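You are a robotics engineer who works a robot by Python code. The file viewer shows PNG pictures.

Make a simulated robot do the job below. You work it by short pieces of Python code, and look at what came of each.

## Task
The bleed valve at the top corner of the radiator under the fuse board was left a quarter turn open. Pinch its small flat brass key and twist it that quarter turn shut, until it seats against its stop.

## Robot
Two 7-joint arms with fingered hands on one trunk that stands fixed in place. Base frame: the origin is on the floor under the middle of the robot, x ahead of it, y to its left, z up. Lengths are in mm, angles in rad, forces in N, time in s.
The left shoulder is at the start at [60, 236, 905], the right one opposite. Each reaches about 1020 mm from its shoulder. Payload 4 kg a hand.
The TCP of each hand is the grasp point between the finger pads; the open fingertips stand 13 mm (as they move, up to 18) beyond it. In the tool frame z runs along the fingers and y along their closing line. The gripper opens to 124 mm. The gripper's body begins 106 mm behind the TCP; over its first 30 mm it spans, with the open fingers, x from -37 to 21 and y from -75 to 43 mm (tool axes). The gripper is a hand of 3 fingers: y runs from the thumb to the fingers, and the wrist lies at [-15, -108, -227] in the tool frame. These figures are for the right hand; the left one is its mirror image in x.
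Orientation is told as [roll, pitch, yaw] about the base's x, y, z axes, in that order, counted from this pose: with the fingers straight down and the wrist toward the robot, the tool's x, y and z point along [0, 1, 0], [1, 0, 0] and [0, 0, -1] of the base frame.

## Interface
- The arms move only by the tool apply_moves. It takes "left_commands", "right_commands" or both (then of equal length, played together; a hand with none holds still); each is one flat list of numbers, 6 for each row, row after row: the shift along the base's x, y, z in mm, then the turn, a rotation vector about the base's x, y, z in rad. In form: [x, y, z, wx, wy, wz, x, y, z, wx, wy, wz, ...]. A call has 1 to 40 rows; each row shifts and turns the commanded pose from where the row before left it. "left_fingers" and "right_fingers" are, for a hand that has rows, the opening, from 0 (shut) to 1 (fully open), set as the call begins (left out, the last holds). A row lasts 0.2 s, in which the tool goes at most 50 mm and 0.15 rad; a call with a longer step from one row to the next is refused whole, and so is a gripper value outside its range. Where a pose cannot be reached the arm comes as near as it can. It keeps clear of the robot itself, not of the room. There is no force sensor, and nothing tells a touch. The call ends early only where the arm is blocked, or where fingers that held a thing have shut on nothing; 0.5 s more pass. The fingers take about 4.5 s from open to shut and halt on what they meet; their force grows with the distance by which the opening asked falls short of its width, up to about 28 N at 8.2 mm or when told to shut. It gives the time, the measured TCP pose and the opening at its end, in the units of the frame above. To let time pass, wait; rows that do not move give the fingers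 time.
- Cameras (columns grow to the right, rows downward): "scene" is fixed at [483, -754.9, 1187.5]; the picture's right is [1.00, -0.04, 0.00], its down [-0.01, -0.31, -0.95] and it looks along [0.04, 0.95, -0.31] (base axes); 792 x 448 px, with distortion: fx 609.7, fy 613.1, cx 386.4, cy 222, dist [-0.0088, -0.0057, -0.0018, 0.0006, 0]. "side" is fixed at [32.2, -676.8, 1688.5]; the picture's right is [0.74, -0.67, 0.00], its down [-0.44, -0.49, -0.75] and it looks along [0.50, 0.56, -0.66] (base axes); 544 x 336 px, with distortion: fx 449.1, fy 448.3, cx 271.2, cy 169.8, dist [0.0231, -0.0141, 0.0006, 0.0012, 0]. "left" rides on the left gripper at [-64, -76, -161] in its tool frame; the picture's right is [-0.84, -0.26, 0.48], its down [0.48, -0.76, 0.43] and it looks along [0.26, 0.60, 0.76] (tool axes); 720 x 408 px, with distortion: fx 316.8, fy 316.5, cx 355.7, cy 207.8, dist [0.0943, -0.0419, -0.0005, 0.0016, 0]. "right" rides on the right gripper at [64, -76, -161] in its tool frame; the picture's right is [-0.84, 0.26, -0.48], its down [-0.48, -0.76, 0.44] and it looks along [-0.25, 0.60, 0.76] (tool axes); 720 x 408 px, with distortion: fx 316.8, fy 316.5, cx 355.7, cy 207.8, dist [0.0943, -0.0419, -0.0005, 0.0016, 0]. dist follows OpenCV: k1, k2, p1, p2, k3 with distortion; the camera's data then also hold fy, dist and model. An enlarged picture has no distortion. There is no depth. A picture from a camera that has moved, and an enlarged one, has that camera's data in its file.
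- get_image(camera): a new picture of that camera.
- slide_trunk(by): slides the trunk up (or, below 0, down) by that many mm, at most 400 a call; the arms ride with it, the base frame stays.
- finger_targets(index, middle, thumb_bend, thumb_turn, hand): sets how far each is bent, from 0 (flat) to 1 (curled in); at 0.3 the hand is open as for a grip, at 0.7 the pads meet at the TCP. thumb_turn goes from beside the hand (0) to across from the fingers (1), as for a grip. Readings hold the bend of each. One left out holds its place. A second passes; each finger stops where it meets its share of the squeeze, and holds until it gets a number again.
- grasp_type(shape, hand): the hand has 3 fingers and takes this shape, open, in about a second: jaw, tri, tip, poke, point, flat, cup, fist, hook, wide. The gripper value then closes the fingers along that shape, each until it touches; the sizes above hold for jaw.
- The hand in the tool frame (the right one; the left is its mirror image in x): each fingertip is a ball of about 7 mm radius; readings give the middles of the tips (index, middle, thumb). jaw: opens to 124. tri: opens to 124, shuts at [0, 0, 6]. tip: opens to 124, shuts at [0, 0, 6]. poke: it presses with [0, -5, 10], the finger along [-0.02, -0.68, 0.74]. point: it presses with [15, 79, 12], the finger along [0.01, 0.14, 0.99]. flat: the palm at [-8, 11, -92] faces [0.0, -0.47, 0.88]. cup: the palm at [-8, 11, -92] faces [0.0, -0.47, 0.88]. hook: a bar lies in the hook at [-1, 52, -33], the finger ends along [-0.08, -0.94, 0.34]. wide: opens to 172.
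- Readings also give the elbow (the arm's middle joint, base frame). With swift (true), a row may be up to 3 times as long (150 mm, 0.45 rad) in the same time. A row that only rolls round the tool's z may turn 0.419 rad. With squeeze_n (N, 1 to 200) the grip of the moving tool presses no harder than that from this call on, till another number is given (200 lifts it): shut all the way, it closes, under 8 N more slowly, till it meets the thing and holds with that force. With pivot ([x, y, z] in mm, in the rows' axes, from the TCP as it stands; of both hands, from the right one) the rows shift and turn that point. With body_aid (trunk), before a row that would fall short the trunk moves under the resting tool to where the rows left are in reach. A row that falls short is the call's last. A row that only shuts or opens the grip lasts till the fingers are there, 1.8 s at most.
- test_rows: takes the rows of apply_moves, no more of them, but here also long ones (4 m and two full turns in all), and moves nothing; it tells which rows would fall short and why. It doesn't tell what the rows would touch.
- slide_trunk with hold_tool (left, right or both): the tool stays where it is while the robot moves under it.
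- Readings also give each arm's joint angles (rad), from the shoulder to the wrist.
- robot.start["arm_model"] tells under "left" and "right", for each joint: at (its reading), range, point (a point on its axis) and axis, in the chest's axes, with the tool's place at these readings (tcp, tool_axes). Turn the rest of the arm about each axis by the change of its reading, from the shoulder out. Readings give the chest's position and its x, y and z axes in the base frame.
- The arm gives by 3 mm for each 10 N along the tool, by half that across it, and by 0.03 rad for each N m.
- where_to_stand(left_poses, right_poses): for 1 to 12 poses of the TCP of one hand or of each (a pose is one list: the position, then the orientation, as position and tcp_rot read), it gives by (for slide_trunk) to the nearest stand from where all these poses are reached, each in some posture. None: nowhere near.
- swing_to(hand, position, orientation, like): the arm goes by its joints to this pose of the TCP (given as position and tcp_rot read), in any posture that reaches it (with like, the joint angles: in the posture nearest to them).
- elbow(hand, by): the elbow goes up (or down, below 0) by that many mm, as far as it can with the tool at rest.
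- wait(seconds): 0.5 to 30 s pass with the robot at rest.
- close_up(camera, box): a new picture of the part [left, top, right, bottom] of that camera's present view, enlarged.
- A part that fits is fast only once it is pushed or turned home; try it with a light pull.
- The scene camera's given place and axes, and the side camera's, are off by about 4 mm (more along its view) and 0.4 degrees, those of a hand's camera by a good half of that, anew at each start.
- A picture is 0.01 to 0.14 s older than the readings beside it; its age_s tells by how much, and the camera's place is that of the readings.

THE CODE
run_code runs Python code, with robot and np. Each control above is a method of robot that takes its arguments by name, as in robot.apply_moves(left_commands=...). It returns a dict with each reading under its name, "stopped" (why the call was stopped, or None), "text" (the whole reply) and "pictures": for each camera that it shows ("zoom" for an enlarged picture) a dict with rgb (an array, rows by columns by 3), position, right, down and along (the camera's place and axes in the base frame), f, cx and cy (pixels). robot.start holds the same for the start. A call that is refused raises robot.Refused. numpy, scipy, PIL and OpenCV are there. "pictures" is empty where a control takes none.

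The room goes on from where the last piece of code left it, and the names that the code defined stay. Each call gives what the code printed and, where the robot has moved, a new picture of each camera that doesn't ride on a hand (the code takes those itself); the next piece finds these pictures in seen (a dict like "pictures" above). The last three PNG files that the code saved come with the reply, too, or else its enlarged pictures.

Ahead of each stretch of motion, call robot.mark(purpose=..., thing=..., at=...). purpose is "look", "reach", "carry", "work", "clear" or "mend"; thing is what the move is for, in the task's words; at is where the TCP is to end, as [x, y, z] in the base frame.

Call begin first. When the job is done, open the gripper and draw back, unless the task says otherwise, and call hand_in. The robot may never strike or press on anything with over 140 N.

Request:
begin()

```text
The code runs in /workdir/runs/start0.
clock: 0.0
left_position: [585.6, 64.8, 1001.7]
left_tcp_rot: [-0.001, 0.003, 0.001]
left_finger_gap: 123.5
left_shape: jaw
left_bend: [0.3, 0.3, 0.3, 0.98]
left_fingertips: [[-7.0, 69.6, 4.8], [8.3, 69.1, 5.2], [0.0, -69.3, 1.3]]
left_joint angles: [-0.524, 0.251, 0.035, 1.763, -0.824, 0.864, 0.909]
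left_elbow: [178.1, 298.2, 1284.6]
right_position: [519.3, -318.1, 1031.6]
right_tcp_rot: [-0.001, 0.002, -0.001]
right_finger_gap: 123.6
right_shape: jaw
right_bend: [0.3, 0.3, 0.3, 0.98]
right_fingertips: [[7.9, 68.4, 5.2], [-9.0, 69.4, 4.5], [0.2, -69.4, 1.7]]
right_joint angles: [-0.23, -0.148, -0.126, 1.909, -0.513, 0.794, 0.236]
right_elbow: [42.4, -380.4, 1277.2]
trunk travel left (down, up): [-268.0, 322.0]
chest position: [0.2, -0.7, 903.8]
chest axes: [[1.0, 0.0, -0.0013], [0.0, 1.0, 0.0005], [0.0013, -0.0005, 1.0]]
at 0 s; pictures: scene, side
```

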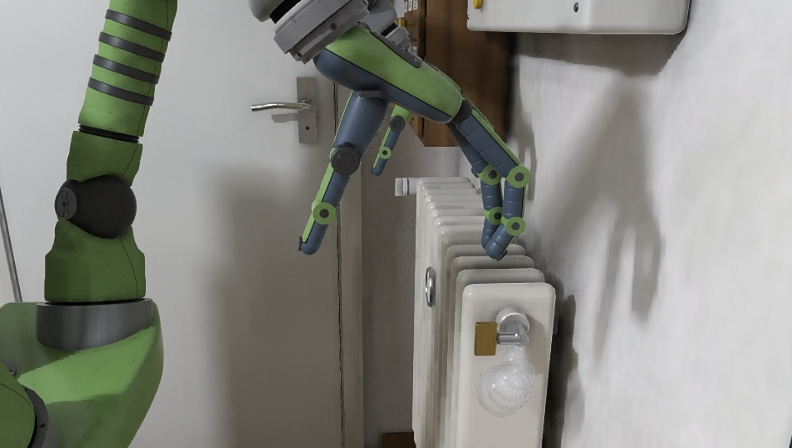

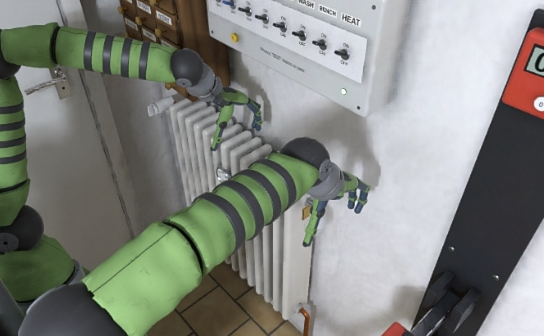

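```python
from PIL import Image
import cv2
print(robot.start.keys())
print(robot.start['arm_model'])
def save(p,name):
    Image.fromarray(np.asarray(p['rgb']).astype(np.uint8)).save(name)
r=robot.close_up(camera='scene',box=[440,280,572,420]); zs=r['pictures']['zoom']; save(zs,'a.png'); print({k:v for k,v in zs.items() if k!='rgb'}, zs['rgb'].shape)
r=robot.close_up(camera='side',box=[270,180,360,250]); zd=r['pictures']['zoom']; save(zd,'b.png'); print({k:v for k,v in zd.items() if k!='rgb'}, zd['rgb'].shape)
r=robot.get_image(camera='right'); pr=r['pictures']['right']; save(pr,'c.png'); print({k:v for k,v in pr.items() if k!='rgb'})
```

```text
dict_keys(['stopped', 'text', 'clock', 'left_position', 'left_tcp_rot', 'left_finger_gap', 'left_shape', 'left_bend', 'left_fingertips', 'left_joint angles', 'left_elbow', 'right_position', 'right_tcp_rot', 'right_finger_gap', 'right_shape', 'right_bend', 'right_fingertips', 'right_joint angles', 'right_elbow', 'trunk travel left (down, up)', 'chest position', 'chest axes', 'pictures', 'arm_model'])
{'left': {'at': [-0.52447, 0.25203, 0.03491, 1.76208, -0.82362, 0.86341, 0.90879], 'range': [[-2.25147, 2.25147], [-1.46608, 2.05949], [-2.56563, 2.56563], [0.03491, 2.56563], [-2.86234, 2.86234], [-2.00713, 2.00713], [-3.00197, 3.00197]], 'point': [[59.1, 177.0, -161.4], [58.8, 236.0, 0.2], [84.4, 261.7, 113.9], [176.4, 299.3, 376.8], [281.7, 232.1, 385.0], [474.8, 80.6, 325.3], [517.0, 80.6, 269.5]], 'axis': [[-0.0012, 0.3434, 0.9392], [0.5011, 0.813, -0.2966], [-0.2146, -0.2153, -0.9527], [0.5301, 0.7936, -0.2987], [-0.7646, 0.5996, 0.2364], [0.6292, 0.6149, 0.4753], [-0.603, 0.0004, 0.7978]], 'slides': [False, False, False, False, False, False, False], 'tcp': [582.7, 65.4, 98.8], 'tool_axes': [[0.0, 1.0, -0.0005], [1.0, 0.0, 0.0014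], [0.0014, -0.0005, -1.0]]}, 'right': {'at': [-0.23021, -0.14818, -0.12514, 1.90991, -0.51243, 0.79412, 0.23562], 'range': [[-2.25147, 2.25147], [-1.46608, 2.05949], [-2.56563, 2.56563], [0.03491, 2.56563], [-2.86234, 2.86234], [-2.00713, 2.00713], [-3.00197, 3.00197]], 'point': [[59.1, -176.2, -161.2], [58.8, -235.1, 0.5], [41.6, -279.3, 109.9], [39.8, -380.6, 372.1], [163.3, -373.9, 391.6], [409.8, -331.8, 356.0], [452.0, -331.8, 300.1]], 'axis': [[0.0012, 0.3424, -0.9396], [-0.2286, 0.9147, 0.3331], [-0.145, -0.3703, 0.9175], [-0.1067, 0.9278, 0.3576], [0.9759, 0.1666, -0.1411], [-0.1863, 0.9723, -0.141], [0.6029, -0.0001, -0.7978]], 'slides': [False, False, False, False, False, False, False], 'tcp': [517.7, -316.7, 129.4], 'tool_axes': [[-0.0001, 1.0, -0.0002], [1.0, 0.0001, 0.0014], [0.0014, -0.0002, -1.0]]}}
{'position': array([ 483. , -754.9, 1187.5]), 'right': array([ 0.9991, -0.0426,  0.    ]), 'down': array([-0.0131, -0.3063, -0.9519]), 'along': array([ 0.0406,  0.951 , -0.3066]), 'f': 1948.6, 'cx': 12.9, 'cy': -184.7, 'age_s': 0.036} (447, 792, 3)
{'position': array([  32.2, -676.8, 1688.5]), 'right': array([ 0.7426, -0.6698,  0.    ]), 'down': array([-0.4414, -0.4893, -0.7522]), 'along': array([ 0.5038,  0.5585, -0.659 ]), 'f': 2133.8, 'cx': 64.1, 'cy': -48.7, 'age_s': 0.043} (333, 544, 3)
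{'position': array([ 444.4, -252.2, 1193.6]), 'right': array([ 0.2564, -0.8385,  0.4808]), 'down': array([-0.7611, -0.4818, -0.4344]), 'along': array([ 0.5958, -0.2545, -0.7617]), 'f': 316.8, 'cx': 355.7, 'cy': 207.8, 'fy': 316.5, 'dist': array([ 0.0943, -0.0419, -0.0005,  0.0016,  0.    ]), 'model': 'radial', 'age_s': 0.032}
at 0 s; pictures: a.png, b.png, c.png
```

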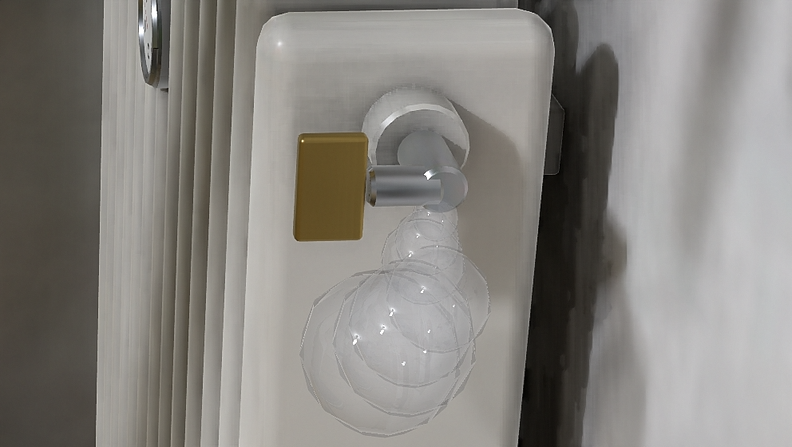

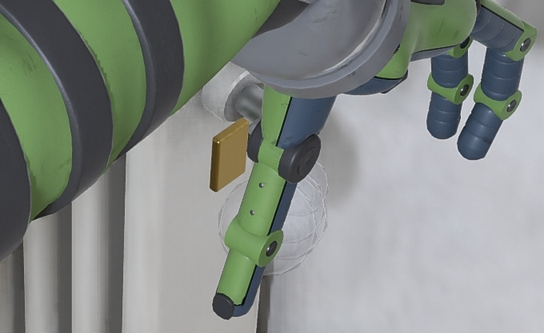

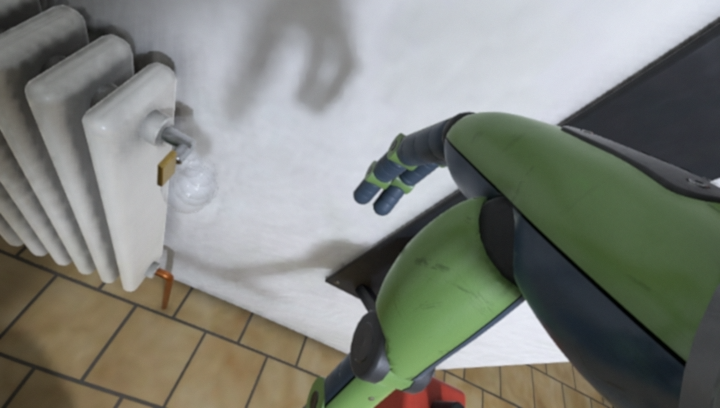

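```python
r=robot.close_up(camera='scene',box=[440,297,572,372]); zs=r['pictures']['zoom']; save(zs,'a.png'); print({k:v for k,v in zs.items() if k!='rgb'}, zs['rgb'].shape)
r=robot.close_up(camera='side',box=[280,190,340,227]); zd=r['pictures']['zoom']; save(zd,'b.png'); print({k:v for k,v in zd.items() if k!='rgb'}, zd['rgb'].shape)
r=robot.close_up(camera='right',box=[90,105,250,196]); zr=r['pictures']['zoom']; save(zr,'c.png'); print({k:v for k,v in zr.items() if k!='rgb'})
```

```text
{'position': array([ 483. , -754.9, 1187.5]), 'right': array([ 0.9991, -0.0426,  0.    ]), 'down': array([-0.0131, -0.3063, -0.9519]), 'along': array([ 0.0406,  0.951 , -0.3066]), 'f': 3635.6, 'cx': -318.2, 'cy': -445.2, 'age_s': 0.036} (447, 792, 3)
{'position': array([  32.2, -676.8, 1688.5]), 'right': array([ 0.7426, -0.6698,  0.    ]), 'down': array([-0.4414, -0.4893, -0.7522]), 'along': array([ 0.5038,  0.5585, -0.659 ]), 'f': 4028.0, 'cx': -75.9, 'cy': -181.1, 'age_s': 0.043} (333, 544, 3)
{'position': array([ 444.4, -252.2, 1193.6]), 'right': array([ 0.2564, -0.8385,  0.4808]), 'down': array([-0.7611, -0.4818, -0.4344]), 'along': array([ 0.5958, -0.2545, -0.7617]), 'f': 1450.3, 'cx': 1182.8, 'cy': 463.0, 'age_s': 0.032}
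at 0 s; pictures: a.png, b.png, c.png
```

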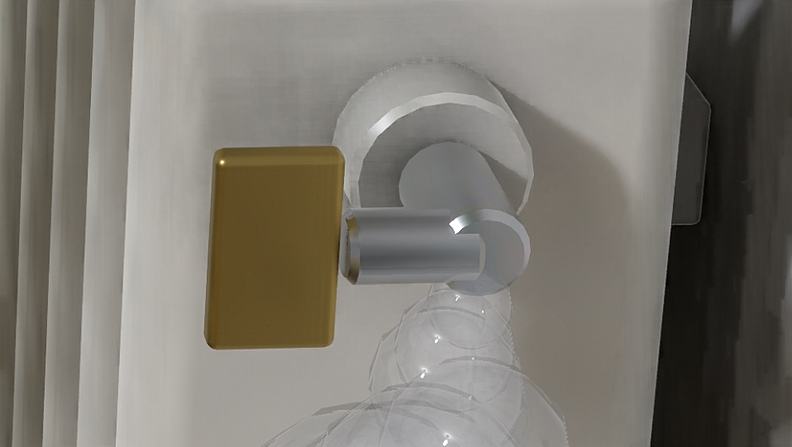

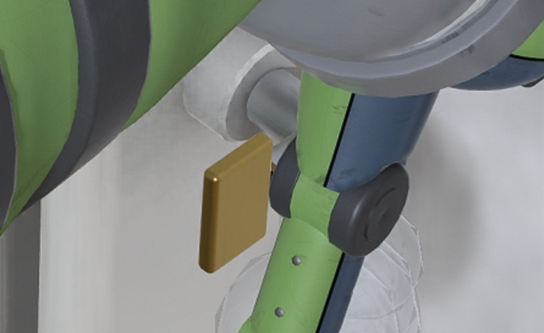

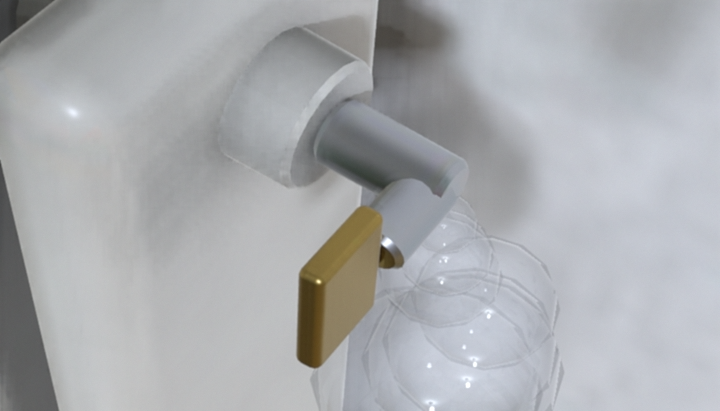

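```python
def ray(p,u,v):
    f=p['f']; fy=p.get('fy',f)
    if 'dist' in p and p['dist'] is not None:
        K=np.array([[f,0,p['cx']],[0,fy,p['cy']],[0,0,1]])
        x,y=cv2.undistortPoints(np.array([[[u,v]]],float),K,np.array(p['dist']))[0,0]
    else:
        x=(u-p['cx'])/f;y=(v-p['cy'])/fy
    d=x*np.array(p['right'])+y*np.array(p['down'])+np.array(p['along'])
    return np.array(p['position'],float),d/np.linalg.norm(d)
def tri(*obs):
    A=np.zeros((3,3));b=np.zeros(3);rs=[ray(*o) for o in obs]
    for o,d in rs:
        M=np.eye(3)-np.outer(d,d);A+=M;b+=M@o
    X=np.linalg.solve(A,b)
    return X.round(1),[round(float(np.linalg.norm(np.cross(X-o,d))),1) for o,d in rs]
def proj(p,X):
    d=np.array(X,float)-np.array(p['position']);z=d@p['along']
    x=d@p['right']/z;y=d@p['down']/z
    if 'dist' in p and p['dist'] is not None:
        k1,k2,p1,p2,k3=p['dist'];r2=x*x+y*y;s=1+k1*r2+k2*r2*r2
        x,y=x*s+2*p1*x*y+p2*(r2+2*x*x),y*s+p1*(r2+2*y*y)+2*p2*x*y
    return np.array([p['f']*x+p['cx'],p.get('fy',p['f'])*y+p['cy']])
print('top near',tri((zs,219,154),(zd,210,174),(zr,311,275)),tri((zs,219,154),(zr,311,275)))
print('top far',tri((zs,340,152),(zd,265,137),(zr,371,211)),tri((zs,340,152),(zr,371,211)))
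print('bot near',tri((zs,209,343),(zd,207,269),(zr,309,363)),tri((zs,209,343),(zr,309,363)))
print('bot far -y',tri((zs,331,345),(zd,265,235),(zr,373,307)),tri((zs,331,345),(zr,373,307)))
print('stem end',tri((zs,486,252),(zr,458,180)))
print('stem base',tri((zs,445,185),(zr,338,133),(zd,270,100)))
zs0,zd0,zr0=zs,zd,zr
ps=seen['scene'] if 'seen' in globals() and seen else robot.start['pictures']['scene']
pd_=robot.start['pictures']['side']
print('rad corner front',tri((ps,467,291),(pr,97,122)))
print('rad corner back',tri((ps,551,289),(pr,168,68)))
r=robot.get_image(camera='left'); pl=r['pictures']['left']; save(pl,'c.png')
Image.fromarray(ps['rgb']).resize((1584,896),Image.LANCZOS).save('a.png')
Image.fromarray(pd_['rgb']).resize((1632,1008),Image.LANCZOS).save('b.png')
```

```text
top near (array([ 611.2, -154. ,  877.9]), [3.7, 0.5, 4.1]) (array([ 611.3, -154.2,  878.2]), [3.9, 3.9])
top far (array([ 633.1, -154.1,  877.8]), [3.1, 0.7, 3.8]) (array([ 633.3, -154.5,  878.2]), [3.5, 3.5])
bot near (array([ 611.4, -154.5,  838.9]), [4.1, 0.1, 4.0]) (array([ 611.4, -154.4,  838.9]), [4.1, 4.1])
bot far -y (array([ 633.1, -156.9,  839.1]), [3.3, 0.4, 3.4]) (array([ 633.2, -157.2,  839.3]), [3.3, 3.3])
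stem end (array([ 661.8, -159.6,  860.8]), [5.1, 5.1])
stem base (array([ 659.7, -131.4,  858.5]), [3.2, 4.2, 1.1])
rad corner front (array([611.1, -99.6, 893.1]), [5.9, 5.9])
rad corner back (array([ 708.6, -103.3,  895.4]), [4.8, 4.8])
at 0 s; pictures: c.png, a.png, b.png
```

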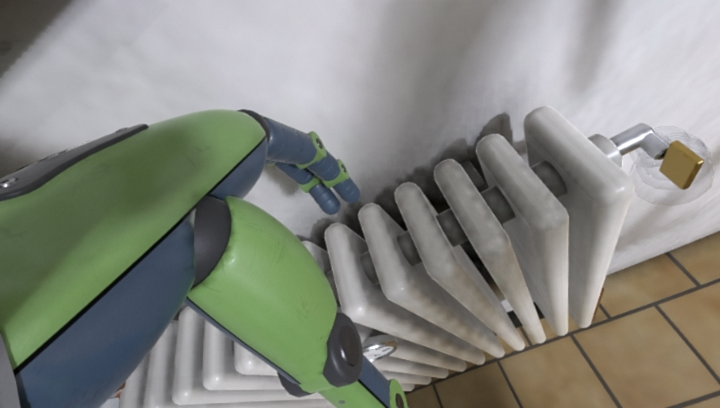

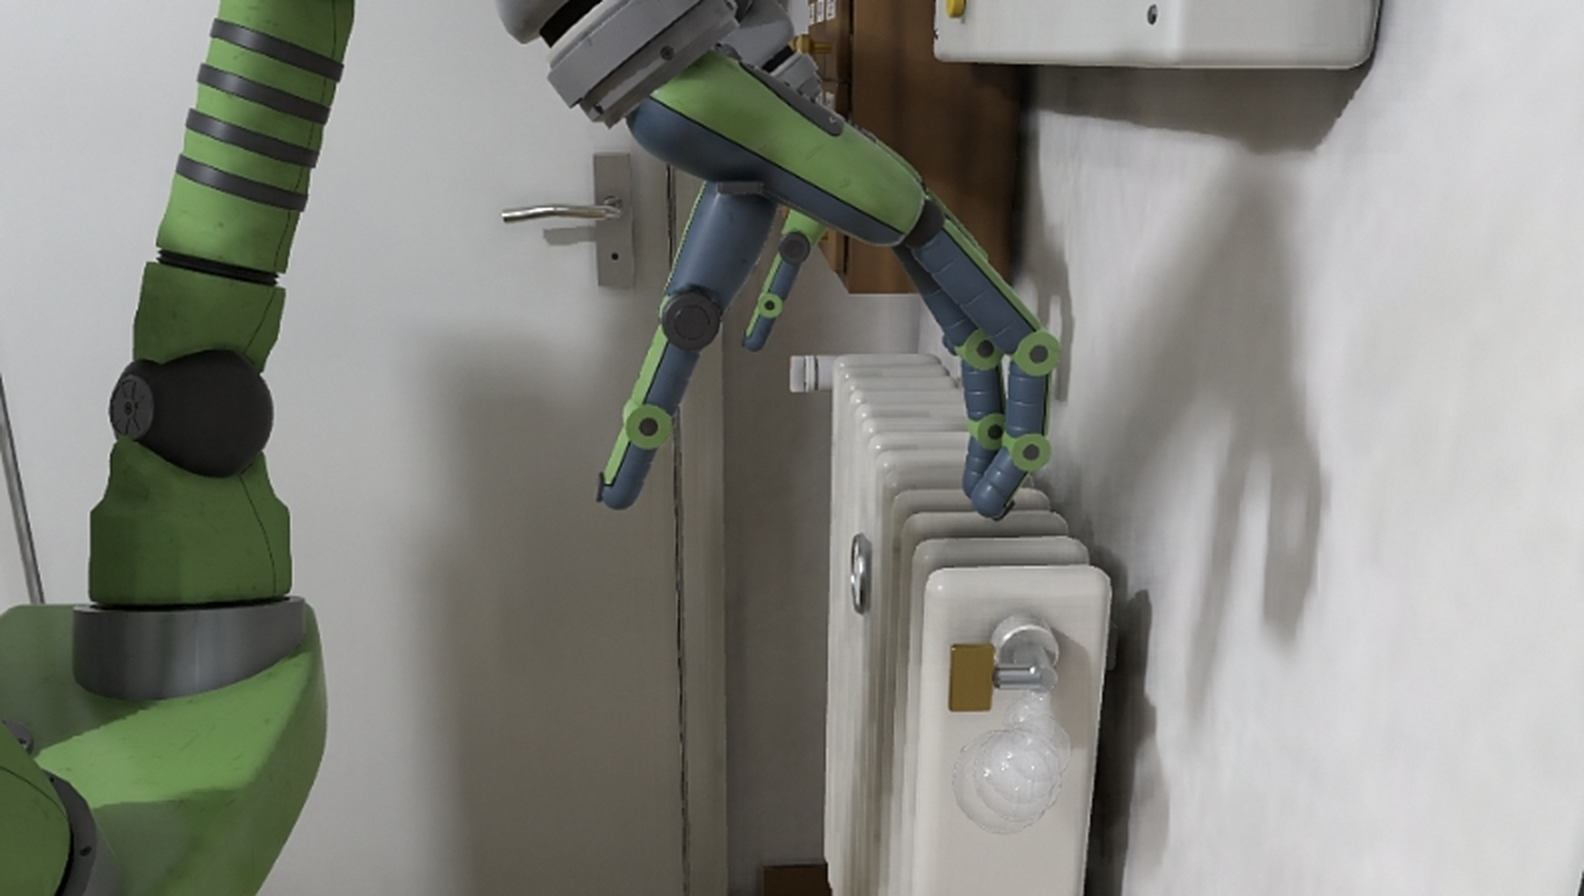

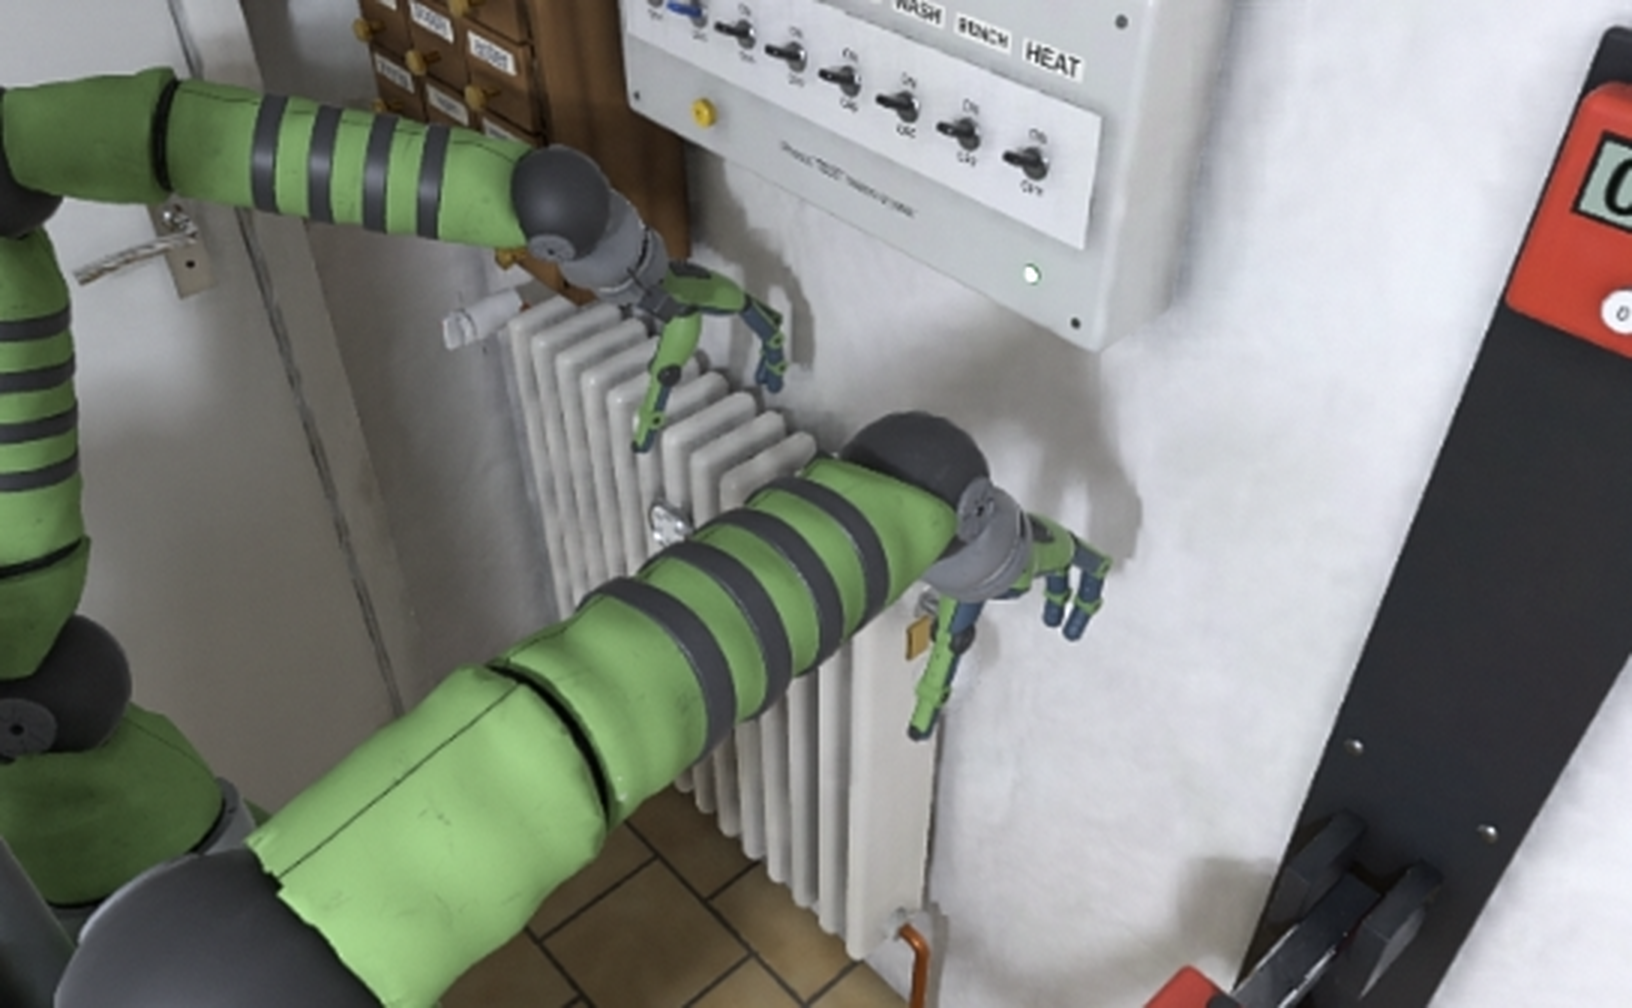

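```python
r=robot.close_up(camera='left',box=[590,115,720,200]); zl=r['pictures']['zoom']; save(zl,'a.png'); print({k:v for k,v in zl.items() if k!='rgb'})
r=robot.close_up(camera='scene',box=[280,140,540,287]); zsf=r['pictures']['zoom']; save(zsf,'b.png'); print({k:v for k,v in zsf.items() if k!='rgb'})
r=robot.close_up(camera='side',box=[270,180,390,254]); zdf=r['pictures']['zoom']; save(zdf,'c.png')
from scipy.spatial.transform import Rotation as Rot
R0=np.array([[0,1,0],[1,0,0],[0,0,-1.]]).T
def Rtool(rpy): return Rot.from_euler('xyz',rpy).as_matrix()@R0
def rpy_of(R): return Rot.from_matrix(R@R0.T).as_euler('xyz')
def tips(s,h='right'):
    R=Rtool(s[h+'_tcp_rot']); return np.array(s[h+'_position'])+np.array(s[h+'_fingertips'])@R.T
T=tips(robot.start);print(T)
def overlay(p,pts,name,rad=7):
    im=np.ascontiguousarray(p['rgb']).copy()
    for X in pts:
        u=proj(p,X); z=(np.array(X)-p['position'])@p['along']
        cv2.circle(im,(int(round(u[0])),int(round(u[1]))),max(1,int(rad*p['f']/z)),(255,0,0),1)
    Image.fromarray(im).save(name)
overlay(zsf,list(T)+list(tips(robot.start,'left')),'b.png'); overlay(zdf,T,'c.png')
print([proj(zsf,t) for t in T],[proj(zdf,t) for t in T])
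```

```text
{'position': array([ 5.0860e+02, -8.0000e-01,  1.1641e+03]), 'right': array([-0.2574, -0.8375, -0.4821]), 'down': array([-0.7607,  0.4832, -0.4335]), 'along': array([ 0.5959,  0.2551, -0.7614]), 'f': 1594.5, 'cx': -1059.3, 'cy': 447.5, 'age_s': 0.054}
{'position': array([ 483. , -754.9, 1187.5]), 'right': array([ 0.9991, -0.0426,  0.    ]), 'down': array([-0.0131, -0.3063, -0.9519]), 'along': array([ 0.0406,  0.951 , -0.3066]), 'f': 1855.7, 'cx': 324.1, 'cy': 248.9, 'age_s': 0.036}
[[ 587.69730801 -310.27359733 1026.25531311]
 [ 588.68184002 -327.17388186 1026.97021132]
 [ 449.89697141 -317.83229695 1030.03860416]]
[array([657.68575326, 310.92780767]), array([676.33236023, 331.19261112]), array([116.73178779, 314.87982625])] [array([374.43855146, 115.31314718]), array([404.90319125, 133.13686491]), array([175.03488627, 277.21105822])]
at 0 s; pictures: a.png, b.png, c.png
```

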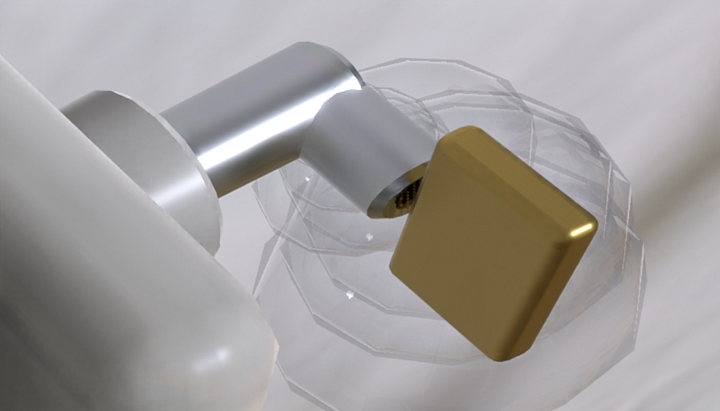

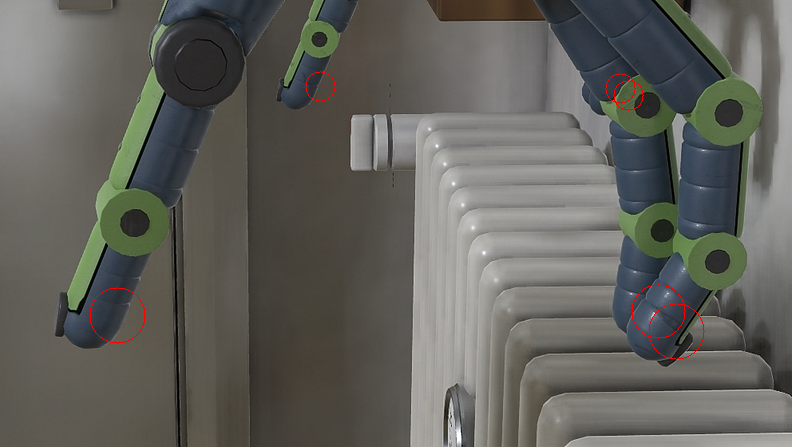

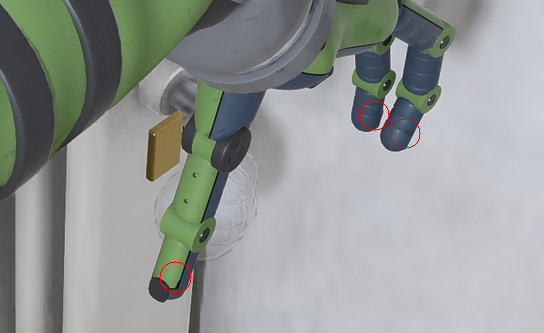

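```python
r=robot.close_up(camera='right',box=[310,140,460,225]); zrf=r['pictures']['zoom']
r=robot.close_up(camera='left',box=[265,140,415,225]); zlf=r['pictures']['zoom']
TL=tips(robot.start,'left')
overlay(zrf,T[:2],'a.png'); overlay(zlf,TL[:2],'b.png')
print([proj(zrf,t) for t in T[:2]],[proj(zlf,t) for t in TL[:2]])
print('top near',tri((zl,582,229),(zr0,311,275)))
print('top far',tri((zl,458,135),(zr0,371,211)))
print('bot near',tri((zl,512,354),(zr0,309,363)))
```

```text
[array([254.13111986, 270.77812904]), array([351.13292712, 318.66223522])] [array([393.9952164 , 256.56065408]), array([312.99609691, 309.87081464])]
top near (array([ 609.7, -156.3,  887.9]), [0.7, 0.7])
top far (array([ 631.3, -156.4,  887.1]), [0.6, 0.6])
bot near (array([ 609.8, -156.5,  849.6]), [0.8, 0.8])
at 0 s; pictures: a.png, b.png
```

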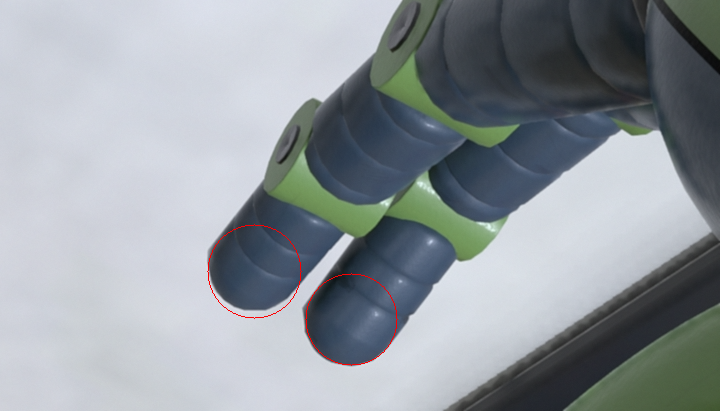

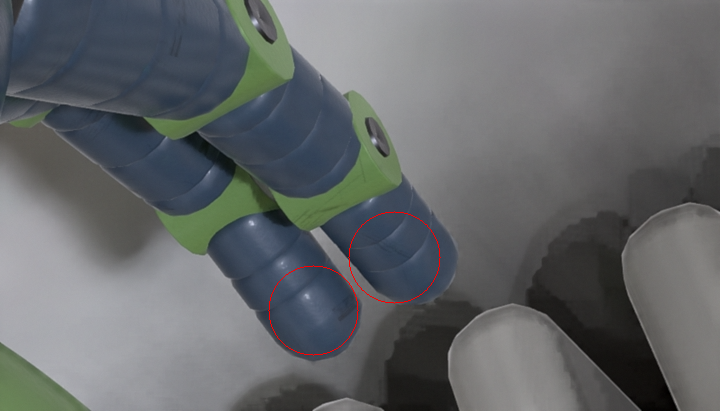

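```python
from scipy.optimize import least_squares
def corr(p,c):
    B=np.array([p['right'],p['down'],p['along']]).T
    q=dict(p); q['position']=np.array(p['position'])+B@c[:3]
    B2=B@Rot.from_rotvec(c[3:]).as_matrix()
    q['right'],q['down'],q['along']=B2.T
    return q
cams=['scene','side','right','left']
known=[('scene',zsf,T[2],(88,324)),('scene',zsf,T[1],(652,335)),('scene',zsf,TL[2],(295,95)),
('side',zdf,T[0],(366,116)),('side',zdf,T[1],(396,136)),('side',zdf,T[2],(172,286)),
('right',zrf,T[0],(254,264)),('right',zrf,T[1],(350,319)),('left',zlf,TL[0],(411,258)),('left',zlf,TL[1],(314,315))]
unk=[[('scene',zs0,(219,154)),('side',zd0,(210,174)),('right',zr0,(311,275)),('left',zl,(582,229))],
[('scene',zs0,(339,152)),('side',zd0,(264,140)),('right',zr0,(369,215)),('left',zl,(458,140))],
[('scene',zs0,(211,339)),('side',zd0,(207,265)),('right',zr0,(310,358)),('left',zl,(512,348))]]
def res(x):
    C={c:x[6*i:6*i+6] for i,c in enumerate(cams)};P=x[24:].reshape(-1,3);out=[]
    for c in cams:
        k=1 if c in('scene','side') else .55
        out+=list(C[c][:3]/(k*np.array([3,3,5])))+list(C[c][3:]/(k*0.005))
    for c,p,X,u in known:
        z=(X-p['position'])@p['along']; out+=list((proj(corr(p,C[c]),X)-u)*z/p['f']/1.0)
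    for X,obs in zip(P,unk):
        for c,p,u in obs:
            z=(X-p['position'])@p['along']; out+=list((proj(corr(p,C[c]),X)-u)*z/p['f']/0.6)
    return np.array(out)
x0=np.r_[np.zeros(24),[610,-155,882,632,-155,882,610,-155,843]]
s=least_squares(res,x0,x_scale=np.r_[np.tile([1,1,1,.002,.002,.002],4),np.ones(9)])
np.set_printoptions(suppress=True,precision=4)
print(s.x[:24].reshape(4,6));print(s.x[24:].reshape(-1,3),s.cost, np.sqrt(np.diag(np.linalg.inv(s.jac.T@s.jac)))[24:])
CC={c:s.x[6*i:6*i+6] for i,c in enumerate(cams)}
print('rad corner front',tri((corr(ps,CC['scene']),467,291),(corr(pr,CC['right']),97,122),(corr(pl,CC['left']),622,188)))
```

```text
[[ 2.7352  0.6863  4.5686  0.0054  0.0085  0.0059]
 [-0.4013 -1.1356  0.3551  0.0016  0.0046  0.0057]
 [ 0.2503  0.3597  2.2377 -0.0005  0.001  -0.0004]
 [-1.2197 -0.5025  4.5383  0.0002 -0.0018 -0.0002]]
[[ 614.4826 -156.1043  880.5625]
 [ 636.0757 -156.0533  879.441 ]
 [ 615.0774 -156.3642  842.9291]] 16.044930887343494 [0.8464 1.012  1.1565 0.888  0.9929 1.159  0.8705 1.0077 1.2826]
rad corner front (array([ 614.5, -103. ,  896.2]), [2.1, 1.8, 0.8])
at 0 s; pictures: none, as the robot has not moved
```

```python
p0=np.array(robot.start['right_position']);Rs=Rtool(robot.start['right_tcp_rot'])
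def Rfrom(y,z):
    y=np.array(y,float);z=np.array(z,float);return np.array([np.cross(y,z),y,z]).T
RA=Rfrom([0,-1,0],[1,0,0]);RB=Rfrom([0,1,0],[1,0,0])
pre=np.array([565,-156,861.5])
for nm,Rg in(('A',RA),('B',RB)):
    w=Rot.from_matrix(Rg@Rs.T).as_rotvec();n=16
    rows=[list((pre-p0)/n)+list(w/n)]*n+[[27,0,0,0,0,0]]*2+[[0,0,0,0.145,0,0]]*12
    r=robot.test_rows(right_commands=[float(v) for row in rows for v in row])
    print(nm,w,rpy_of(Rg),r['text']); print({k:v for k,v in r.items() if k not in('text','pictures')})
```

```text
A [ 1.2083 -1.2119 -1.2095] [ 1.5708  0.     -1.5708] right hand would fall short: row 9, 10, 11, 12, 13, 14, 15, 16, 27, 28, 29, 30 (row 9: joint 4, 7 at its end (1 is at the shoulder); short by 15.0 mm and 0.14 rad; another posture of the arm reaches the last pose; with body_aid the robot looks for a place from which the rows are in reach)
right fingertips at the last pose, as now bent (base frame): [[625.0, -152.0, 794.0], [625.0, -135.0, 797.0], [622.0, -167.0, 932.0]]
{'stopped': None, 'right hand would fall short': 'row 9, 10, 11, 12, 13, 14, 15, 16, 27, 28, 29, 30 (row 9: joint 4, 7 at its end (1 is at the shoulder); short by 15.0 mm and 0.14 rad; another posture of the arm reaches the last pose; with body_aid the robot looks for a place from which the rows are in reach)', 'right fingertips at the last pose, as now bent (base frame)': [[625.0, -152.0, 794.0], [625.0, -135.0, 797.0], [622.0, -167.0, 932.0]]}
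B [-1.2083 -1.2095  1.2119] [-1.5708  0.      1.5708] right hand would fall short: row 9, 10, 11, 12, 13, 14, 15, 16, 27, 28, 29, 30 (row 9: joint 4, 5 at its end (1 is at the shoulder); short by 4.0 mm and 0.035 rad; another posture of the arm reaches the last pose; with body_aid the robot looks for a place from which the rows are in reach)
right fingertips at the last pose, as now bent (base frame): [[625.0, -159.0, 933.0], [625.0, -176.0, 930.0], [622.0, -144.0, 796.0]]
{'stopped': None, 'right hand would fall short': 'row 9, 10, 11, 12, 13, 14, 15, 16, 27, 28, 29, 30 (row 9: joint 4, 5 at its end (1 is at the shoulder); short by 4.0 mm and 0.035 rad; another posture of the arm reaches the last pose; with body_aid the robot looks for a place from which the rows are in reach)', 'right fingertips at the last pose, as now bent (base frame)': [[625.0, -159.0, 933.0], [625.0, -176.0, 930.0], [622.0, -144.0, 796.0]]}
at 0 s; pictures: scene, side
```

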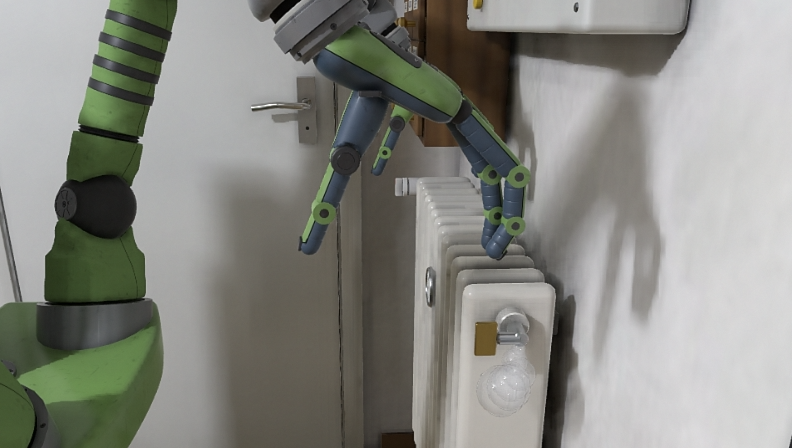

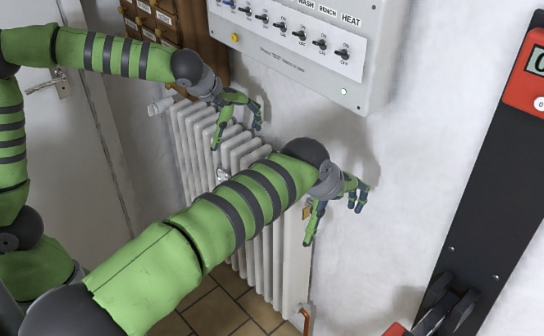

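```python
AM=robot.start['arm_model'];chest=np.array(robot.start['chest position']);CA=np.array(robot.start['chest axes']).T
def fk(h,q,dz=0):
    m=AM[h];R=np.eye(3);t=np.zeros(3);pts=[];axs=[]
    for i in range(7):
        p=np.array(m['point'][i]);a=np.array(m['axis'][i]);a/=np.linalg.norm(a)
        pts.append(R@p+t);axs.append(R@a)
        Ri=Rot.from_rotvec(a*(q[i]-m['at'][i])).as_matrix()
        t=t+R@(p-Ri@p);R=R@Ri
    off=chest+[0,0,dz]
    return CA@(R@np.array(m['tcp'])+t)+off,CA@R@np.array(m['tool_axes']).T,np.array(pts)@CA.T+off,np.array(axs)@CA.T
for h in('left','right'): print(fk(h,AM[h]['at'])[:3])
pL=np.array(robot.start['left_position']);RL=Rtool(robot.start['left_tcp_rot'])
for nm,Rg in(('A',RA),('B',RB)):
    w=Rot.from_matrix(Rg@RL.T).as_rotvec();n=16
    rows=[list((pre-pL)/n)+list(w/n)]*n+[[27,0,0,0,0,0]]*2+[[0,0,0,0.145,0,0]]*12
    r=robot.test_rows(left_commands=[float(v) for row in rows for v in row])
    print(nm,r['text'])
G=np.array([619,-156,861.5])
for h in('left','right'):
  for nm,Rg in(('A',RA),('B',RB)):
    poses=[list(pre)+list(rpy_of(Rg))]+[list(G)+list(rpy_of(Rot.from_rotvec([a,0,0]).as_matrix()@Rg)) for a in(0,.5,1.0,1.4,1.7)]
    r=robot.where_to_stand(**{h+'_poses':[[float(v) for v in p] for p in poses]});print(h,nm,r['text'])
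```

```text
(array([ 583.0284,   64.6506, 1001.8752]), array([[-0.    ,  1.    ,  0.0001],
       [ 1.    , -0.    ,  0.    ],
       [ 0.    ,  0.0001, -1.    ]]), array([[  59.0902,  176.3807,  742.4117],
       [  59.0003,  235.2999,  904.0416],
       [  84.7481,  260.9431, 1017.7211],
       [ 177.0898,  298.4116, 1280.5203],
       [ 282.4005,  231.2075, 1288.5498],
       [ 475.4229,   79.7373, 1228.5231],
       [ 517.5504,   79.7652, 1172.6682]]))
(array([ 518.0682, -317.4647, 1032.3686]), array([[-0.0001,  1.    ,  0.0001],
       [ 1.    ,  0.0001,  0.0003],
       [ 0.0003,  0.0001, -1.    ]]), array([[  59.0904, -176.8194,  742.4351],
       [  59.0007, -235.8002,  904.106 ],
       [  41.9429, -280.055 , 1013.5063],
       [  40.4837, -381.4861, 1275.658 ],
       [ 164.0091, -374.7958, 1295.0008],
       [ 410.4628, -332.678 , 1259.1014],
       [ 452.5901, -332.6501, 1203.1465]]))
A left hand would fall short: row 15, 16, 17, 18, 27 (row 15: joint 5 at its end (1 is at the shoulder); short by 5.0 mm and 0.035 rad; another posture of the arm reaches the last pose; with body_aid the robot looks for a place from which the rows are in reach)
left fingertips at the last pose, as now bent (base frame): [[622.0, -136.0, 795.0], [622.0, -153.0, 793.0], [620.0, -168.0, 930.0]]
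B left hand would fall short: row 11, 12, 13, 14, 15, 16 (row 11: joint 6, 7 at its end (1 is at the shoulder); short by 16.0 mm and 0.122 rad; another posture of the arm reaches the last pose; with body_aid the robot looks for a place from which the rows are in reach)
left fingertips at the last pose, as now bent (base frame): [[622.0, -175.0, 929.0], [622.0, -159.0, 932.0], [620.0, -144.0, 794.0]]
left A by: 0.0
left B by: 0.0
right A by: 0.0
right B by: 100.0
at 0 s; pictures: scene, side
```

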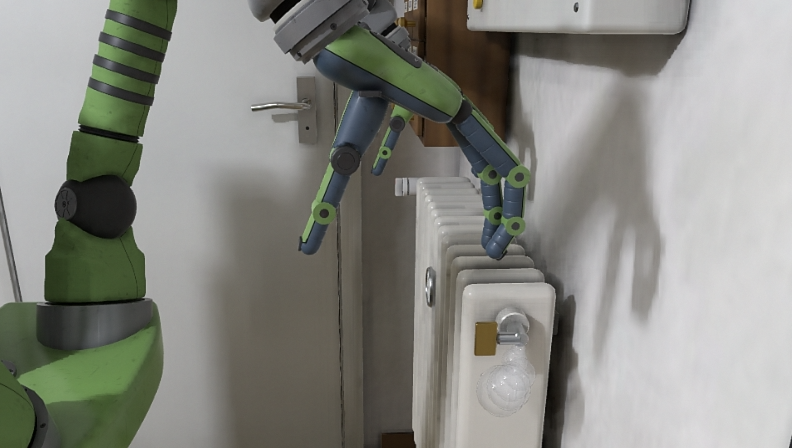

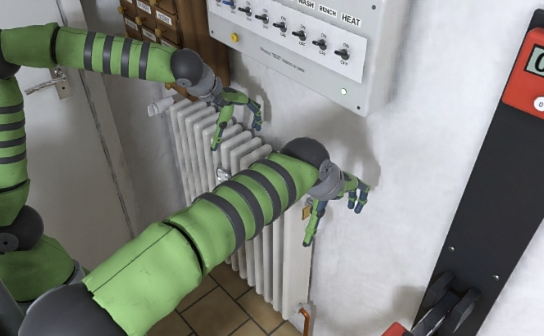

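```python
def jac(h,q,dz=0):
    p,R,pts,ax=fk(h,q,dz)
    return p,R,np.vstack([np.cross(ax,p-pts).T/300,ax.T]),pts
def ik(h,p,R,q0,dz=0,it=60,center=0.0):
    rg=np.array(AM[h]['range']);q=np.array(q0,float);mid=rg.mean(1);hw=(rg[:,1]-rg[:,0])/2
    for k in range(it):
        pp,RR,J,pts=jac(h,q,dz)
        e=np.r_[(p-pp)/300,Rot.from_matrix(R@RR.T).as_rotvec()]
        Ji=J.T@np.linalg.inv(J@J.T+1e-3*np.eye(6))
        dq=Ji@e
        if center and k<it-8:
            g=-((q-mid)/hw)**5/hw
            n=np.linalg.svd(J)[2][-1]; dq+=center*n*(n@g)
        elif np.linalg.norm(e)<1e-4: break
        m=np.abs(dq).max()
        if m>.4:dq*=.4/m
        q=np.clip(q+dq,rg[:,0],rg[:,1])
    return q,np.linalg.norm(e),pts
def margin(h,q):
    rg=np.array(AM[h]['range']);return np.minimum(q-rg[:,0],rg[:,1]-q).min()
Rx=lambda a:Rot.from_rotvec([a,0,0]).as_matrix()
rng=np.random.default_rng(0)
np.set_printoptions(suppress=True,precision=2,linewidth=200)
import time;t0=time.time()
SOL={}
for h in('right','left'):
  rg=np.array(AM[h]['range'])
  print(h,'start',np.array(AM[h]['at']))
  for nm,Rg in(('A',RA),('B',RB)):
    out=[]
    for k in range(40):
        q0=np.clip(np.array(AM[h]['at'])+rng.normal(0,1,7)*[.7,.7,.7,.3,1.5,1.2,1.8],rg[:,0],rg[:,1])
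        q,e,pts=ik(h,G-[45,0,0],Rg,q0,it=40)
        if e>2e-3: continue
        qs=[q];ok=True;el=[pts[3]]
        for a in np.linspace(0,1.7,7):
            q,e,pts=ik(h,G,Rx(a)@Rg,q,it=12,center=0.05);qs.append(q);el.append(pts[3])
            if e>3e-3: ok=False;break
        if ok: out.append((np.abs(qs[0]-AM[h]['at']).sum(),min(margin(h,q) for q in qs),qs,el))
    out.sort(key=lambda o:o[0]);SOL[h,nm]=out
    print(h,nm,len(out))
    for o in out[:10]: print('  %.2f %.2f'%o[:2],o[2][0],o[2][-1],o[3][0].round(),o[3][-1].round())
print(time.time()-t0)
```

```text
right start [-0.23 -0.15 -0.13  1.91 -0.51  0.79  0.24]
right A 16
  6.28 0.15 [-0.68  0.79 -0.19  2.41 -1.97  1.68 -1.75] [-0.18  0.34  0.12  2.41 -2.44  0.63 -0.62] [ 305. -144. 1205.] [ 225. -327. 1256.]
  6.31 0.15 [-0.72  0.8  -0.23  2.41 -1.96  1.65 -1.74] [-0.22  0.34  0.08  2.41 -2.45  0.62 -0.61] [ 300. -136. 1206.] [ 223. -323. 1258.]
  6.42 0.15 [-0.83  0.82 -0.34  2.41 -1.93  1.57 -1.71] [-0.32  0.34 -0.04  2.41 -2.48  0.6  -0.56] [ 283. -109. 1209.] [ 220. -311. 1262.]
  6.45 0.15 [-0.45  0.78  0.05  2.41 -2.03  1.83 -1.82] [ 0.07  0.36  0.4   2.41 -2.38  0.69 -0.74] [ 336. -196. 1189.] [ 235. -357. 1242.]
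  6.55 0.15 [-0.96  0.87 -0.48  2.41 -1.9   1.46 -1.67] [-0.44  0.34 -0.17  2.41 -2.52  0.57 -0.5 ] [ 261.  -75. 1209.] [ 215. -298. 1267.]
  6.94 0.00 [-0.19  0.82  0.32  2.41 -2.13  2.01 -1.93] [ 0.4   0.45  0.78  2.41 -2.31  0.81 -0.91] [ 367. -252. 1159.] [ 252. -404. 1211.]
  7.17 0.08 [-0.31  0.8   0.2   2.41  1.06 -1.93  1.27] [ 0.26  0.4   0.61  2.41  0.8  -0.75  2.31] [ 353. -227. 1174.] [ 244. -382. 1227.]
  7.26 0.00 [-0.19  0.82  0.32  2.41  1.01 -2.01  1.22] [ 0.42  0.46  0.8   2.41  0.84 -0.82  2.22] [ 366. -252. 1159.] [ 253. -407. 1208.]
  7.26 0.00 [-0.19  0.82  0.32  2.41  1.01 -2.01  1.22] [ 0.42  0.46  0.8   2.41  0.84 -0.82  2.22] [ 366. -253. 1159.] [ 254. -407. 1208.]
  7.26 0.00 [-0.19  0.82  0.32  2.41  1.01 -2.01  1.22] [ 0.42  0.46  0.8   2.41  0.84 -0.82  2.22] [ 366. -253. 1159.] [ 254. -407. 1208.]
right B 0
left start [-0.52  0.25  0.03  1.76 -0.82  0.86  0.91]
left A 8
  7.66 0.32 [-1.11  0.88 -0.41  2.24  0.14 -1.24 -1.55] [-1.66  1.32 -1.11  1.8   0.18  0.26 -2.35] [ 220.   44. 1216.] [  60. -103. 1117.]
  8.56 0.32 [-1.73  1.49 -1.16  2.24  0.14 -1.1  -0.6 ] [-1.34  0.98 -0.6   1.8  -1.2   0.53 -1.25] [  31. -132. 1057.] [ 159.  -12. 1201.]
  8.71 0.08 [-1.87  1.98 -1.43  2.24  0.07 -1.05  0.01] [-1.77  1.88 -1.62  1.8  -1.7  -0.75 -0.08] [ -10. -157.  875.] [  22. -162.  923.]
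  8.72 0.03 [-1.87  2.02 -1.46  2.24  0.06 -1.04  0.07] [-1.77  1.91 -1.65  1.8  -1.66 -0.79 -0.09] [ -10. -155.  857.] [  24. -163.  910.]
  8.95 0.00 [ 0.33  1.65  1.26  2.24 -0.09 -1.3   3.  ] [-0.22  1.18  0.95  1.8   1.08 -1.59  1.82] [445. 309. 832.] [ 419.  174. 1066.]
  8.95 0.00 [ 0.33  1.65  1.26  2.24 -0.09 -1.3   3.  ] [-0.22  1.18  0.95  1.8   1.08 -1.59  1.82] [445. 309. 832.] [ 419.  174. 1066.]
  10.57 0.00 [ 1.42 -1.47  1.99  2.24  0.14 -1.11 -0.62] [ 1.77 -0.99  2.51  1.8  -1.17  0.51 -1.27] [  35. -130. 1065.] [ 153.  -17. 1199.]
  11.53 0.19 [ 1.72 -1.05  2.38  2.24  0.16 -1.19 -1.21] [ 1.57 -1.18  2.19  1.8  -0.52  0.29 -1.74] [ 141.  -34. 1188.] [  90.  -74. 1155.]
left B 4
  6.57 0.16 [-0.95  1.18  0.06  1.65  1.51 -1.83  0.97] [-1.26  1.37 -0.6   1.89  0.93 -1.73 -0.11] [ 279.  -19. 1120.] [ 202.  -95. 1077.]
  6.61 0.09 [-0.87  1.19  0.17  1.65  1.43 -1.91  0.96] [-1.21  1.34 -0.55  1.89  0.89 -1.78 -0.15] [ 302.   -5. 1112.] [ 216.  -85. 1084.]
  6.64 0.00 [-0.77  1.21  0.29  1.65  1.34 -2.01  0.94] [-1.16  1.31 -0.49  1.89  0.84 -1.82 -0.19] [ 327.   11. 1098.] [ 232.  -73. 1090.]
  7.05 0.34 [-1.19  1.2  -0.25  1.65  1.72 -1.59  0.96] [-1.39  1.47 -0.75  1.89  1.06 -1.59 -0.02] [ 209.  -60. 1127.] [ 158. -124. 1048.]
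1.5090649127960205
at 0 s; pictures: none, as the robot has not moved
```

```python
q0=np.array(AM['right']['at'])
pre=np.array([578,-156,861.5])
qg,e,_=ik('right',pre,RA,[-0.72,0.8,-0.23,2.41,-1.96,1.65,-1.74]);print(qg,e)
def rows_from(poses,p,R):
    rows=[]
    for pp,RR in poses:
        rows.append(list(pp-p)+list(Rot.from_matrix(RR@R.T).as_rotvec()));p,R=pp,RR
    return np.array(rows)
flat=lambda rows:[float(v) for row in rows for v in row]
poses=[]
for s_ in np.linspace(0,1,21)[1:]:
    p,R,pts,_=fk('right',q0+(qg-q0)*s_);poses.append((p,R))
    print(p.round(),R[:,2],R[:,1],'wrist',pts[5].round(),'finger',(p+R@[0,90,0]).round(),'thumb',(p+R@[0,-77,5]).round())
rows=rows_from(poses,p0,Rs);print(np.linalg.norm(rows[:,:3],axis=1).max(),np.linalg.norm(rows[:,3:],axis=1).max())
r=robot.test_rows(right_commands=flat(list(rows)+[[20.5,0,0,0,0,0]]*2+[[0,0,0,0.14,0,0]]*12));print(r['text'])
csc=corr(ps,CC['scene']);csd=corr(pd_,CC['side'])
print('board corner',tri((csc,588,33),(csd,365,116)),tri((csc,686,31),(csd,389,101)))
```

```text
[-0.71  0.8  -0.23  2.4  -1.96  1.64 -1.75] 7.158428888425766e-05
[ 511. -321. 1002.] [-0.08 -0.15 -0.99] [ 0.99  0.12 -0.1 ] wrist [ 425. -314. 1238.] finger [ 600. -310.  993.] thumb [ 435. -331. 1005.]
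[ 505. -326.  977.] [-0.14 -0.31 -0.94] [ 0.95  0.23 -0.21] wrist [ 437. -294. 1217.] finger [ 590. -305.  958.] thumb [ 431. -345.  988.]
[ 499. -332.  956.] [-0.17 -0.46 -0.87] [ 0.89  0.32 -0.34] wrist [ 448. -275. 1195.] finger [ 579. -303.  926.] thumb [ 430. -359.  977.]
[ 495. -339.  939.] [-0.17 -0.6  -0.78] [ 0.8   0.38 -0.46] wrist [ 456. -255. 1173.] finger [ 567. -304.  898.] thumb [ 432. -371.  971.]
[ 492. -345.  927.] [-0.15 -0.72 -0.68] [ 0.69  0.42 -0.59] wrist [ 461. -236. 1151.] finger [ 554. -308.  874.] thumb [ 438. -381.  969.]
[ 492. -351.  918.] [-0.1  -0.82 -0.57] [ 0.57  0.42 -0.71] wrist [ 465. -216. 1129.] finger [ 543. -313.  854.] thumb [ 448. -388.  970.]
[ 494. -355.  912.] [-0.03 -0.89 -0.45] [ 0.43  0.39 -0.81] wrist [ 467. -198. 1106.] finger [ 533. -320.  839.] thumb [ 461. -390.  972.]
[ 499. -357.  909.] [ 0.06 -0.94 -0.33] [ 0.29  0.33 -0.9 ] wrist [ 467. -180. 1084.] finger [ 525. -327.  828.] thumb [ 476. -387.  976.]
[ 505. -356.  907.] [ 0.17 -0.96 -0.21] [ 0.16  0.24 -0.96] wrist [ 465. -162. 1062.] finger [ 520. -334.  821.] thumb [ 494. -380.  980.]
[ 514. -352.  907.] [ 0.28 -0.95 -0.11] [ 0.03  0.13 -0.99] wrist [ 461. -146. 1040.] finger [ 516. -341.  817.] thumb [ 513. -367.  982.]
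[ 523. -345.  907.] [ 0.4  -0.92 -0.02] [-0.08 -0.01 -1.  ] wrist [ 455. -130. 1018.] finger [ 516. -346.  817.] thumb [ 531. -349.  983.]
[ 534. -334.  907.] [ 0.51 -0.86  0.05] [-0.17 -0.16 -0.97] wrist [ 448. -115.  996.] finger [ 518. -349.  819.] thumb [ 549. -326.  982.]
[ 544. -320.  906.] [ 0.62 -0.77  0.1 ] [-0.24 -0.32 -0.92] wrist [ 440. -102.  975.] finger [ 522. -349.  823.] thumb [ 566. -300.  977.]
[ 554. -303.  904.] [ 0.72 -0.68  0.14] [-0.28 -0.47 -0.84] wrist [430. -90. 955.] finger [ 529. -345.  829.] thumb [ 579. -270.  970.]
[ 563. -283.  901.] [ 0.81 -0.57  0.15] [-0.29 -0.62 -0.73] wrist [419. -80. 935.] finger [ 537. -338.  836.] thumb [ 590. -238.  959.]
[ 571. -260.  897.] [ 0.88 -0.45  0.15] [-0.28 -0.75 -0.61] wrist [407. -71. 916.] finger [ 546. -328.  842.] thumb [ 596. -205.  944.]
[ 576. -236.  891.] [ 0.93 -0.33  0.13] [-0.24 -0.85 -0.46] wrist [394. -63. 897.] finger [ 555. -313.  849.] thumb [ 599. -172.  927.]
[ 579. -210.  883.] [ 0.97 -0.21  0.1 ] [-0.17 -0.93 -0.31] wrist [380. -56. 879.] finger [ 564. -294.  855.] thumb [ 598. -139.  907.]
[ 580. -183.  873.] [ 0.99 -0.1   0.05] [-0.09 -0.98 -0.16] wrist [366. -52. 862.] finger [ 572. -272.  859.] thumb [ 592. -108.  885.]
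[ 578. -156.  862.] [1. 0. 0.] [ 0. -1.  0.] wrist [351. -48. 846.] finger [ 578. -246.  862.] thumb [583. -79. 862.]
30.6082276674861 0.21863519076623503
every row is in reach
right fingertips at the last pose, as now bent (base frame): [[624.0, -156.0, 794.0], [624.0, -139.0, 796.0], [621.0, -163.0, 932.0]]
board corner (array([ 672.8, -252. , 1181.1]), [0.2, 0.2]) (array([ 752.6, -251.6, 1182. ]), [0.9, 0.9])
at 0 s; pictures: scene, side
```

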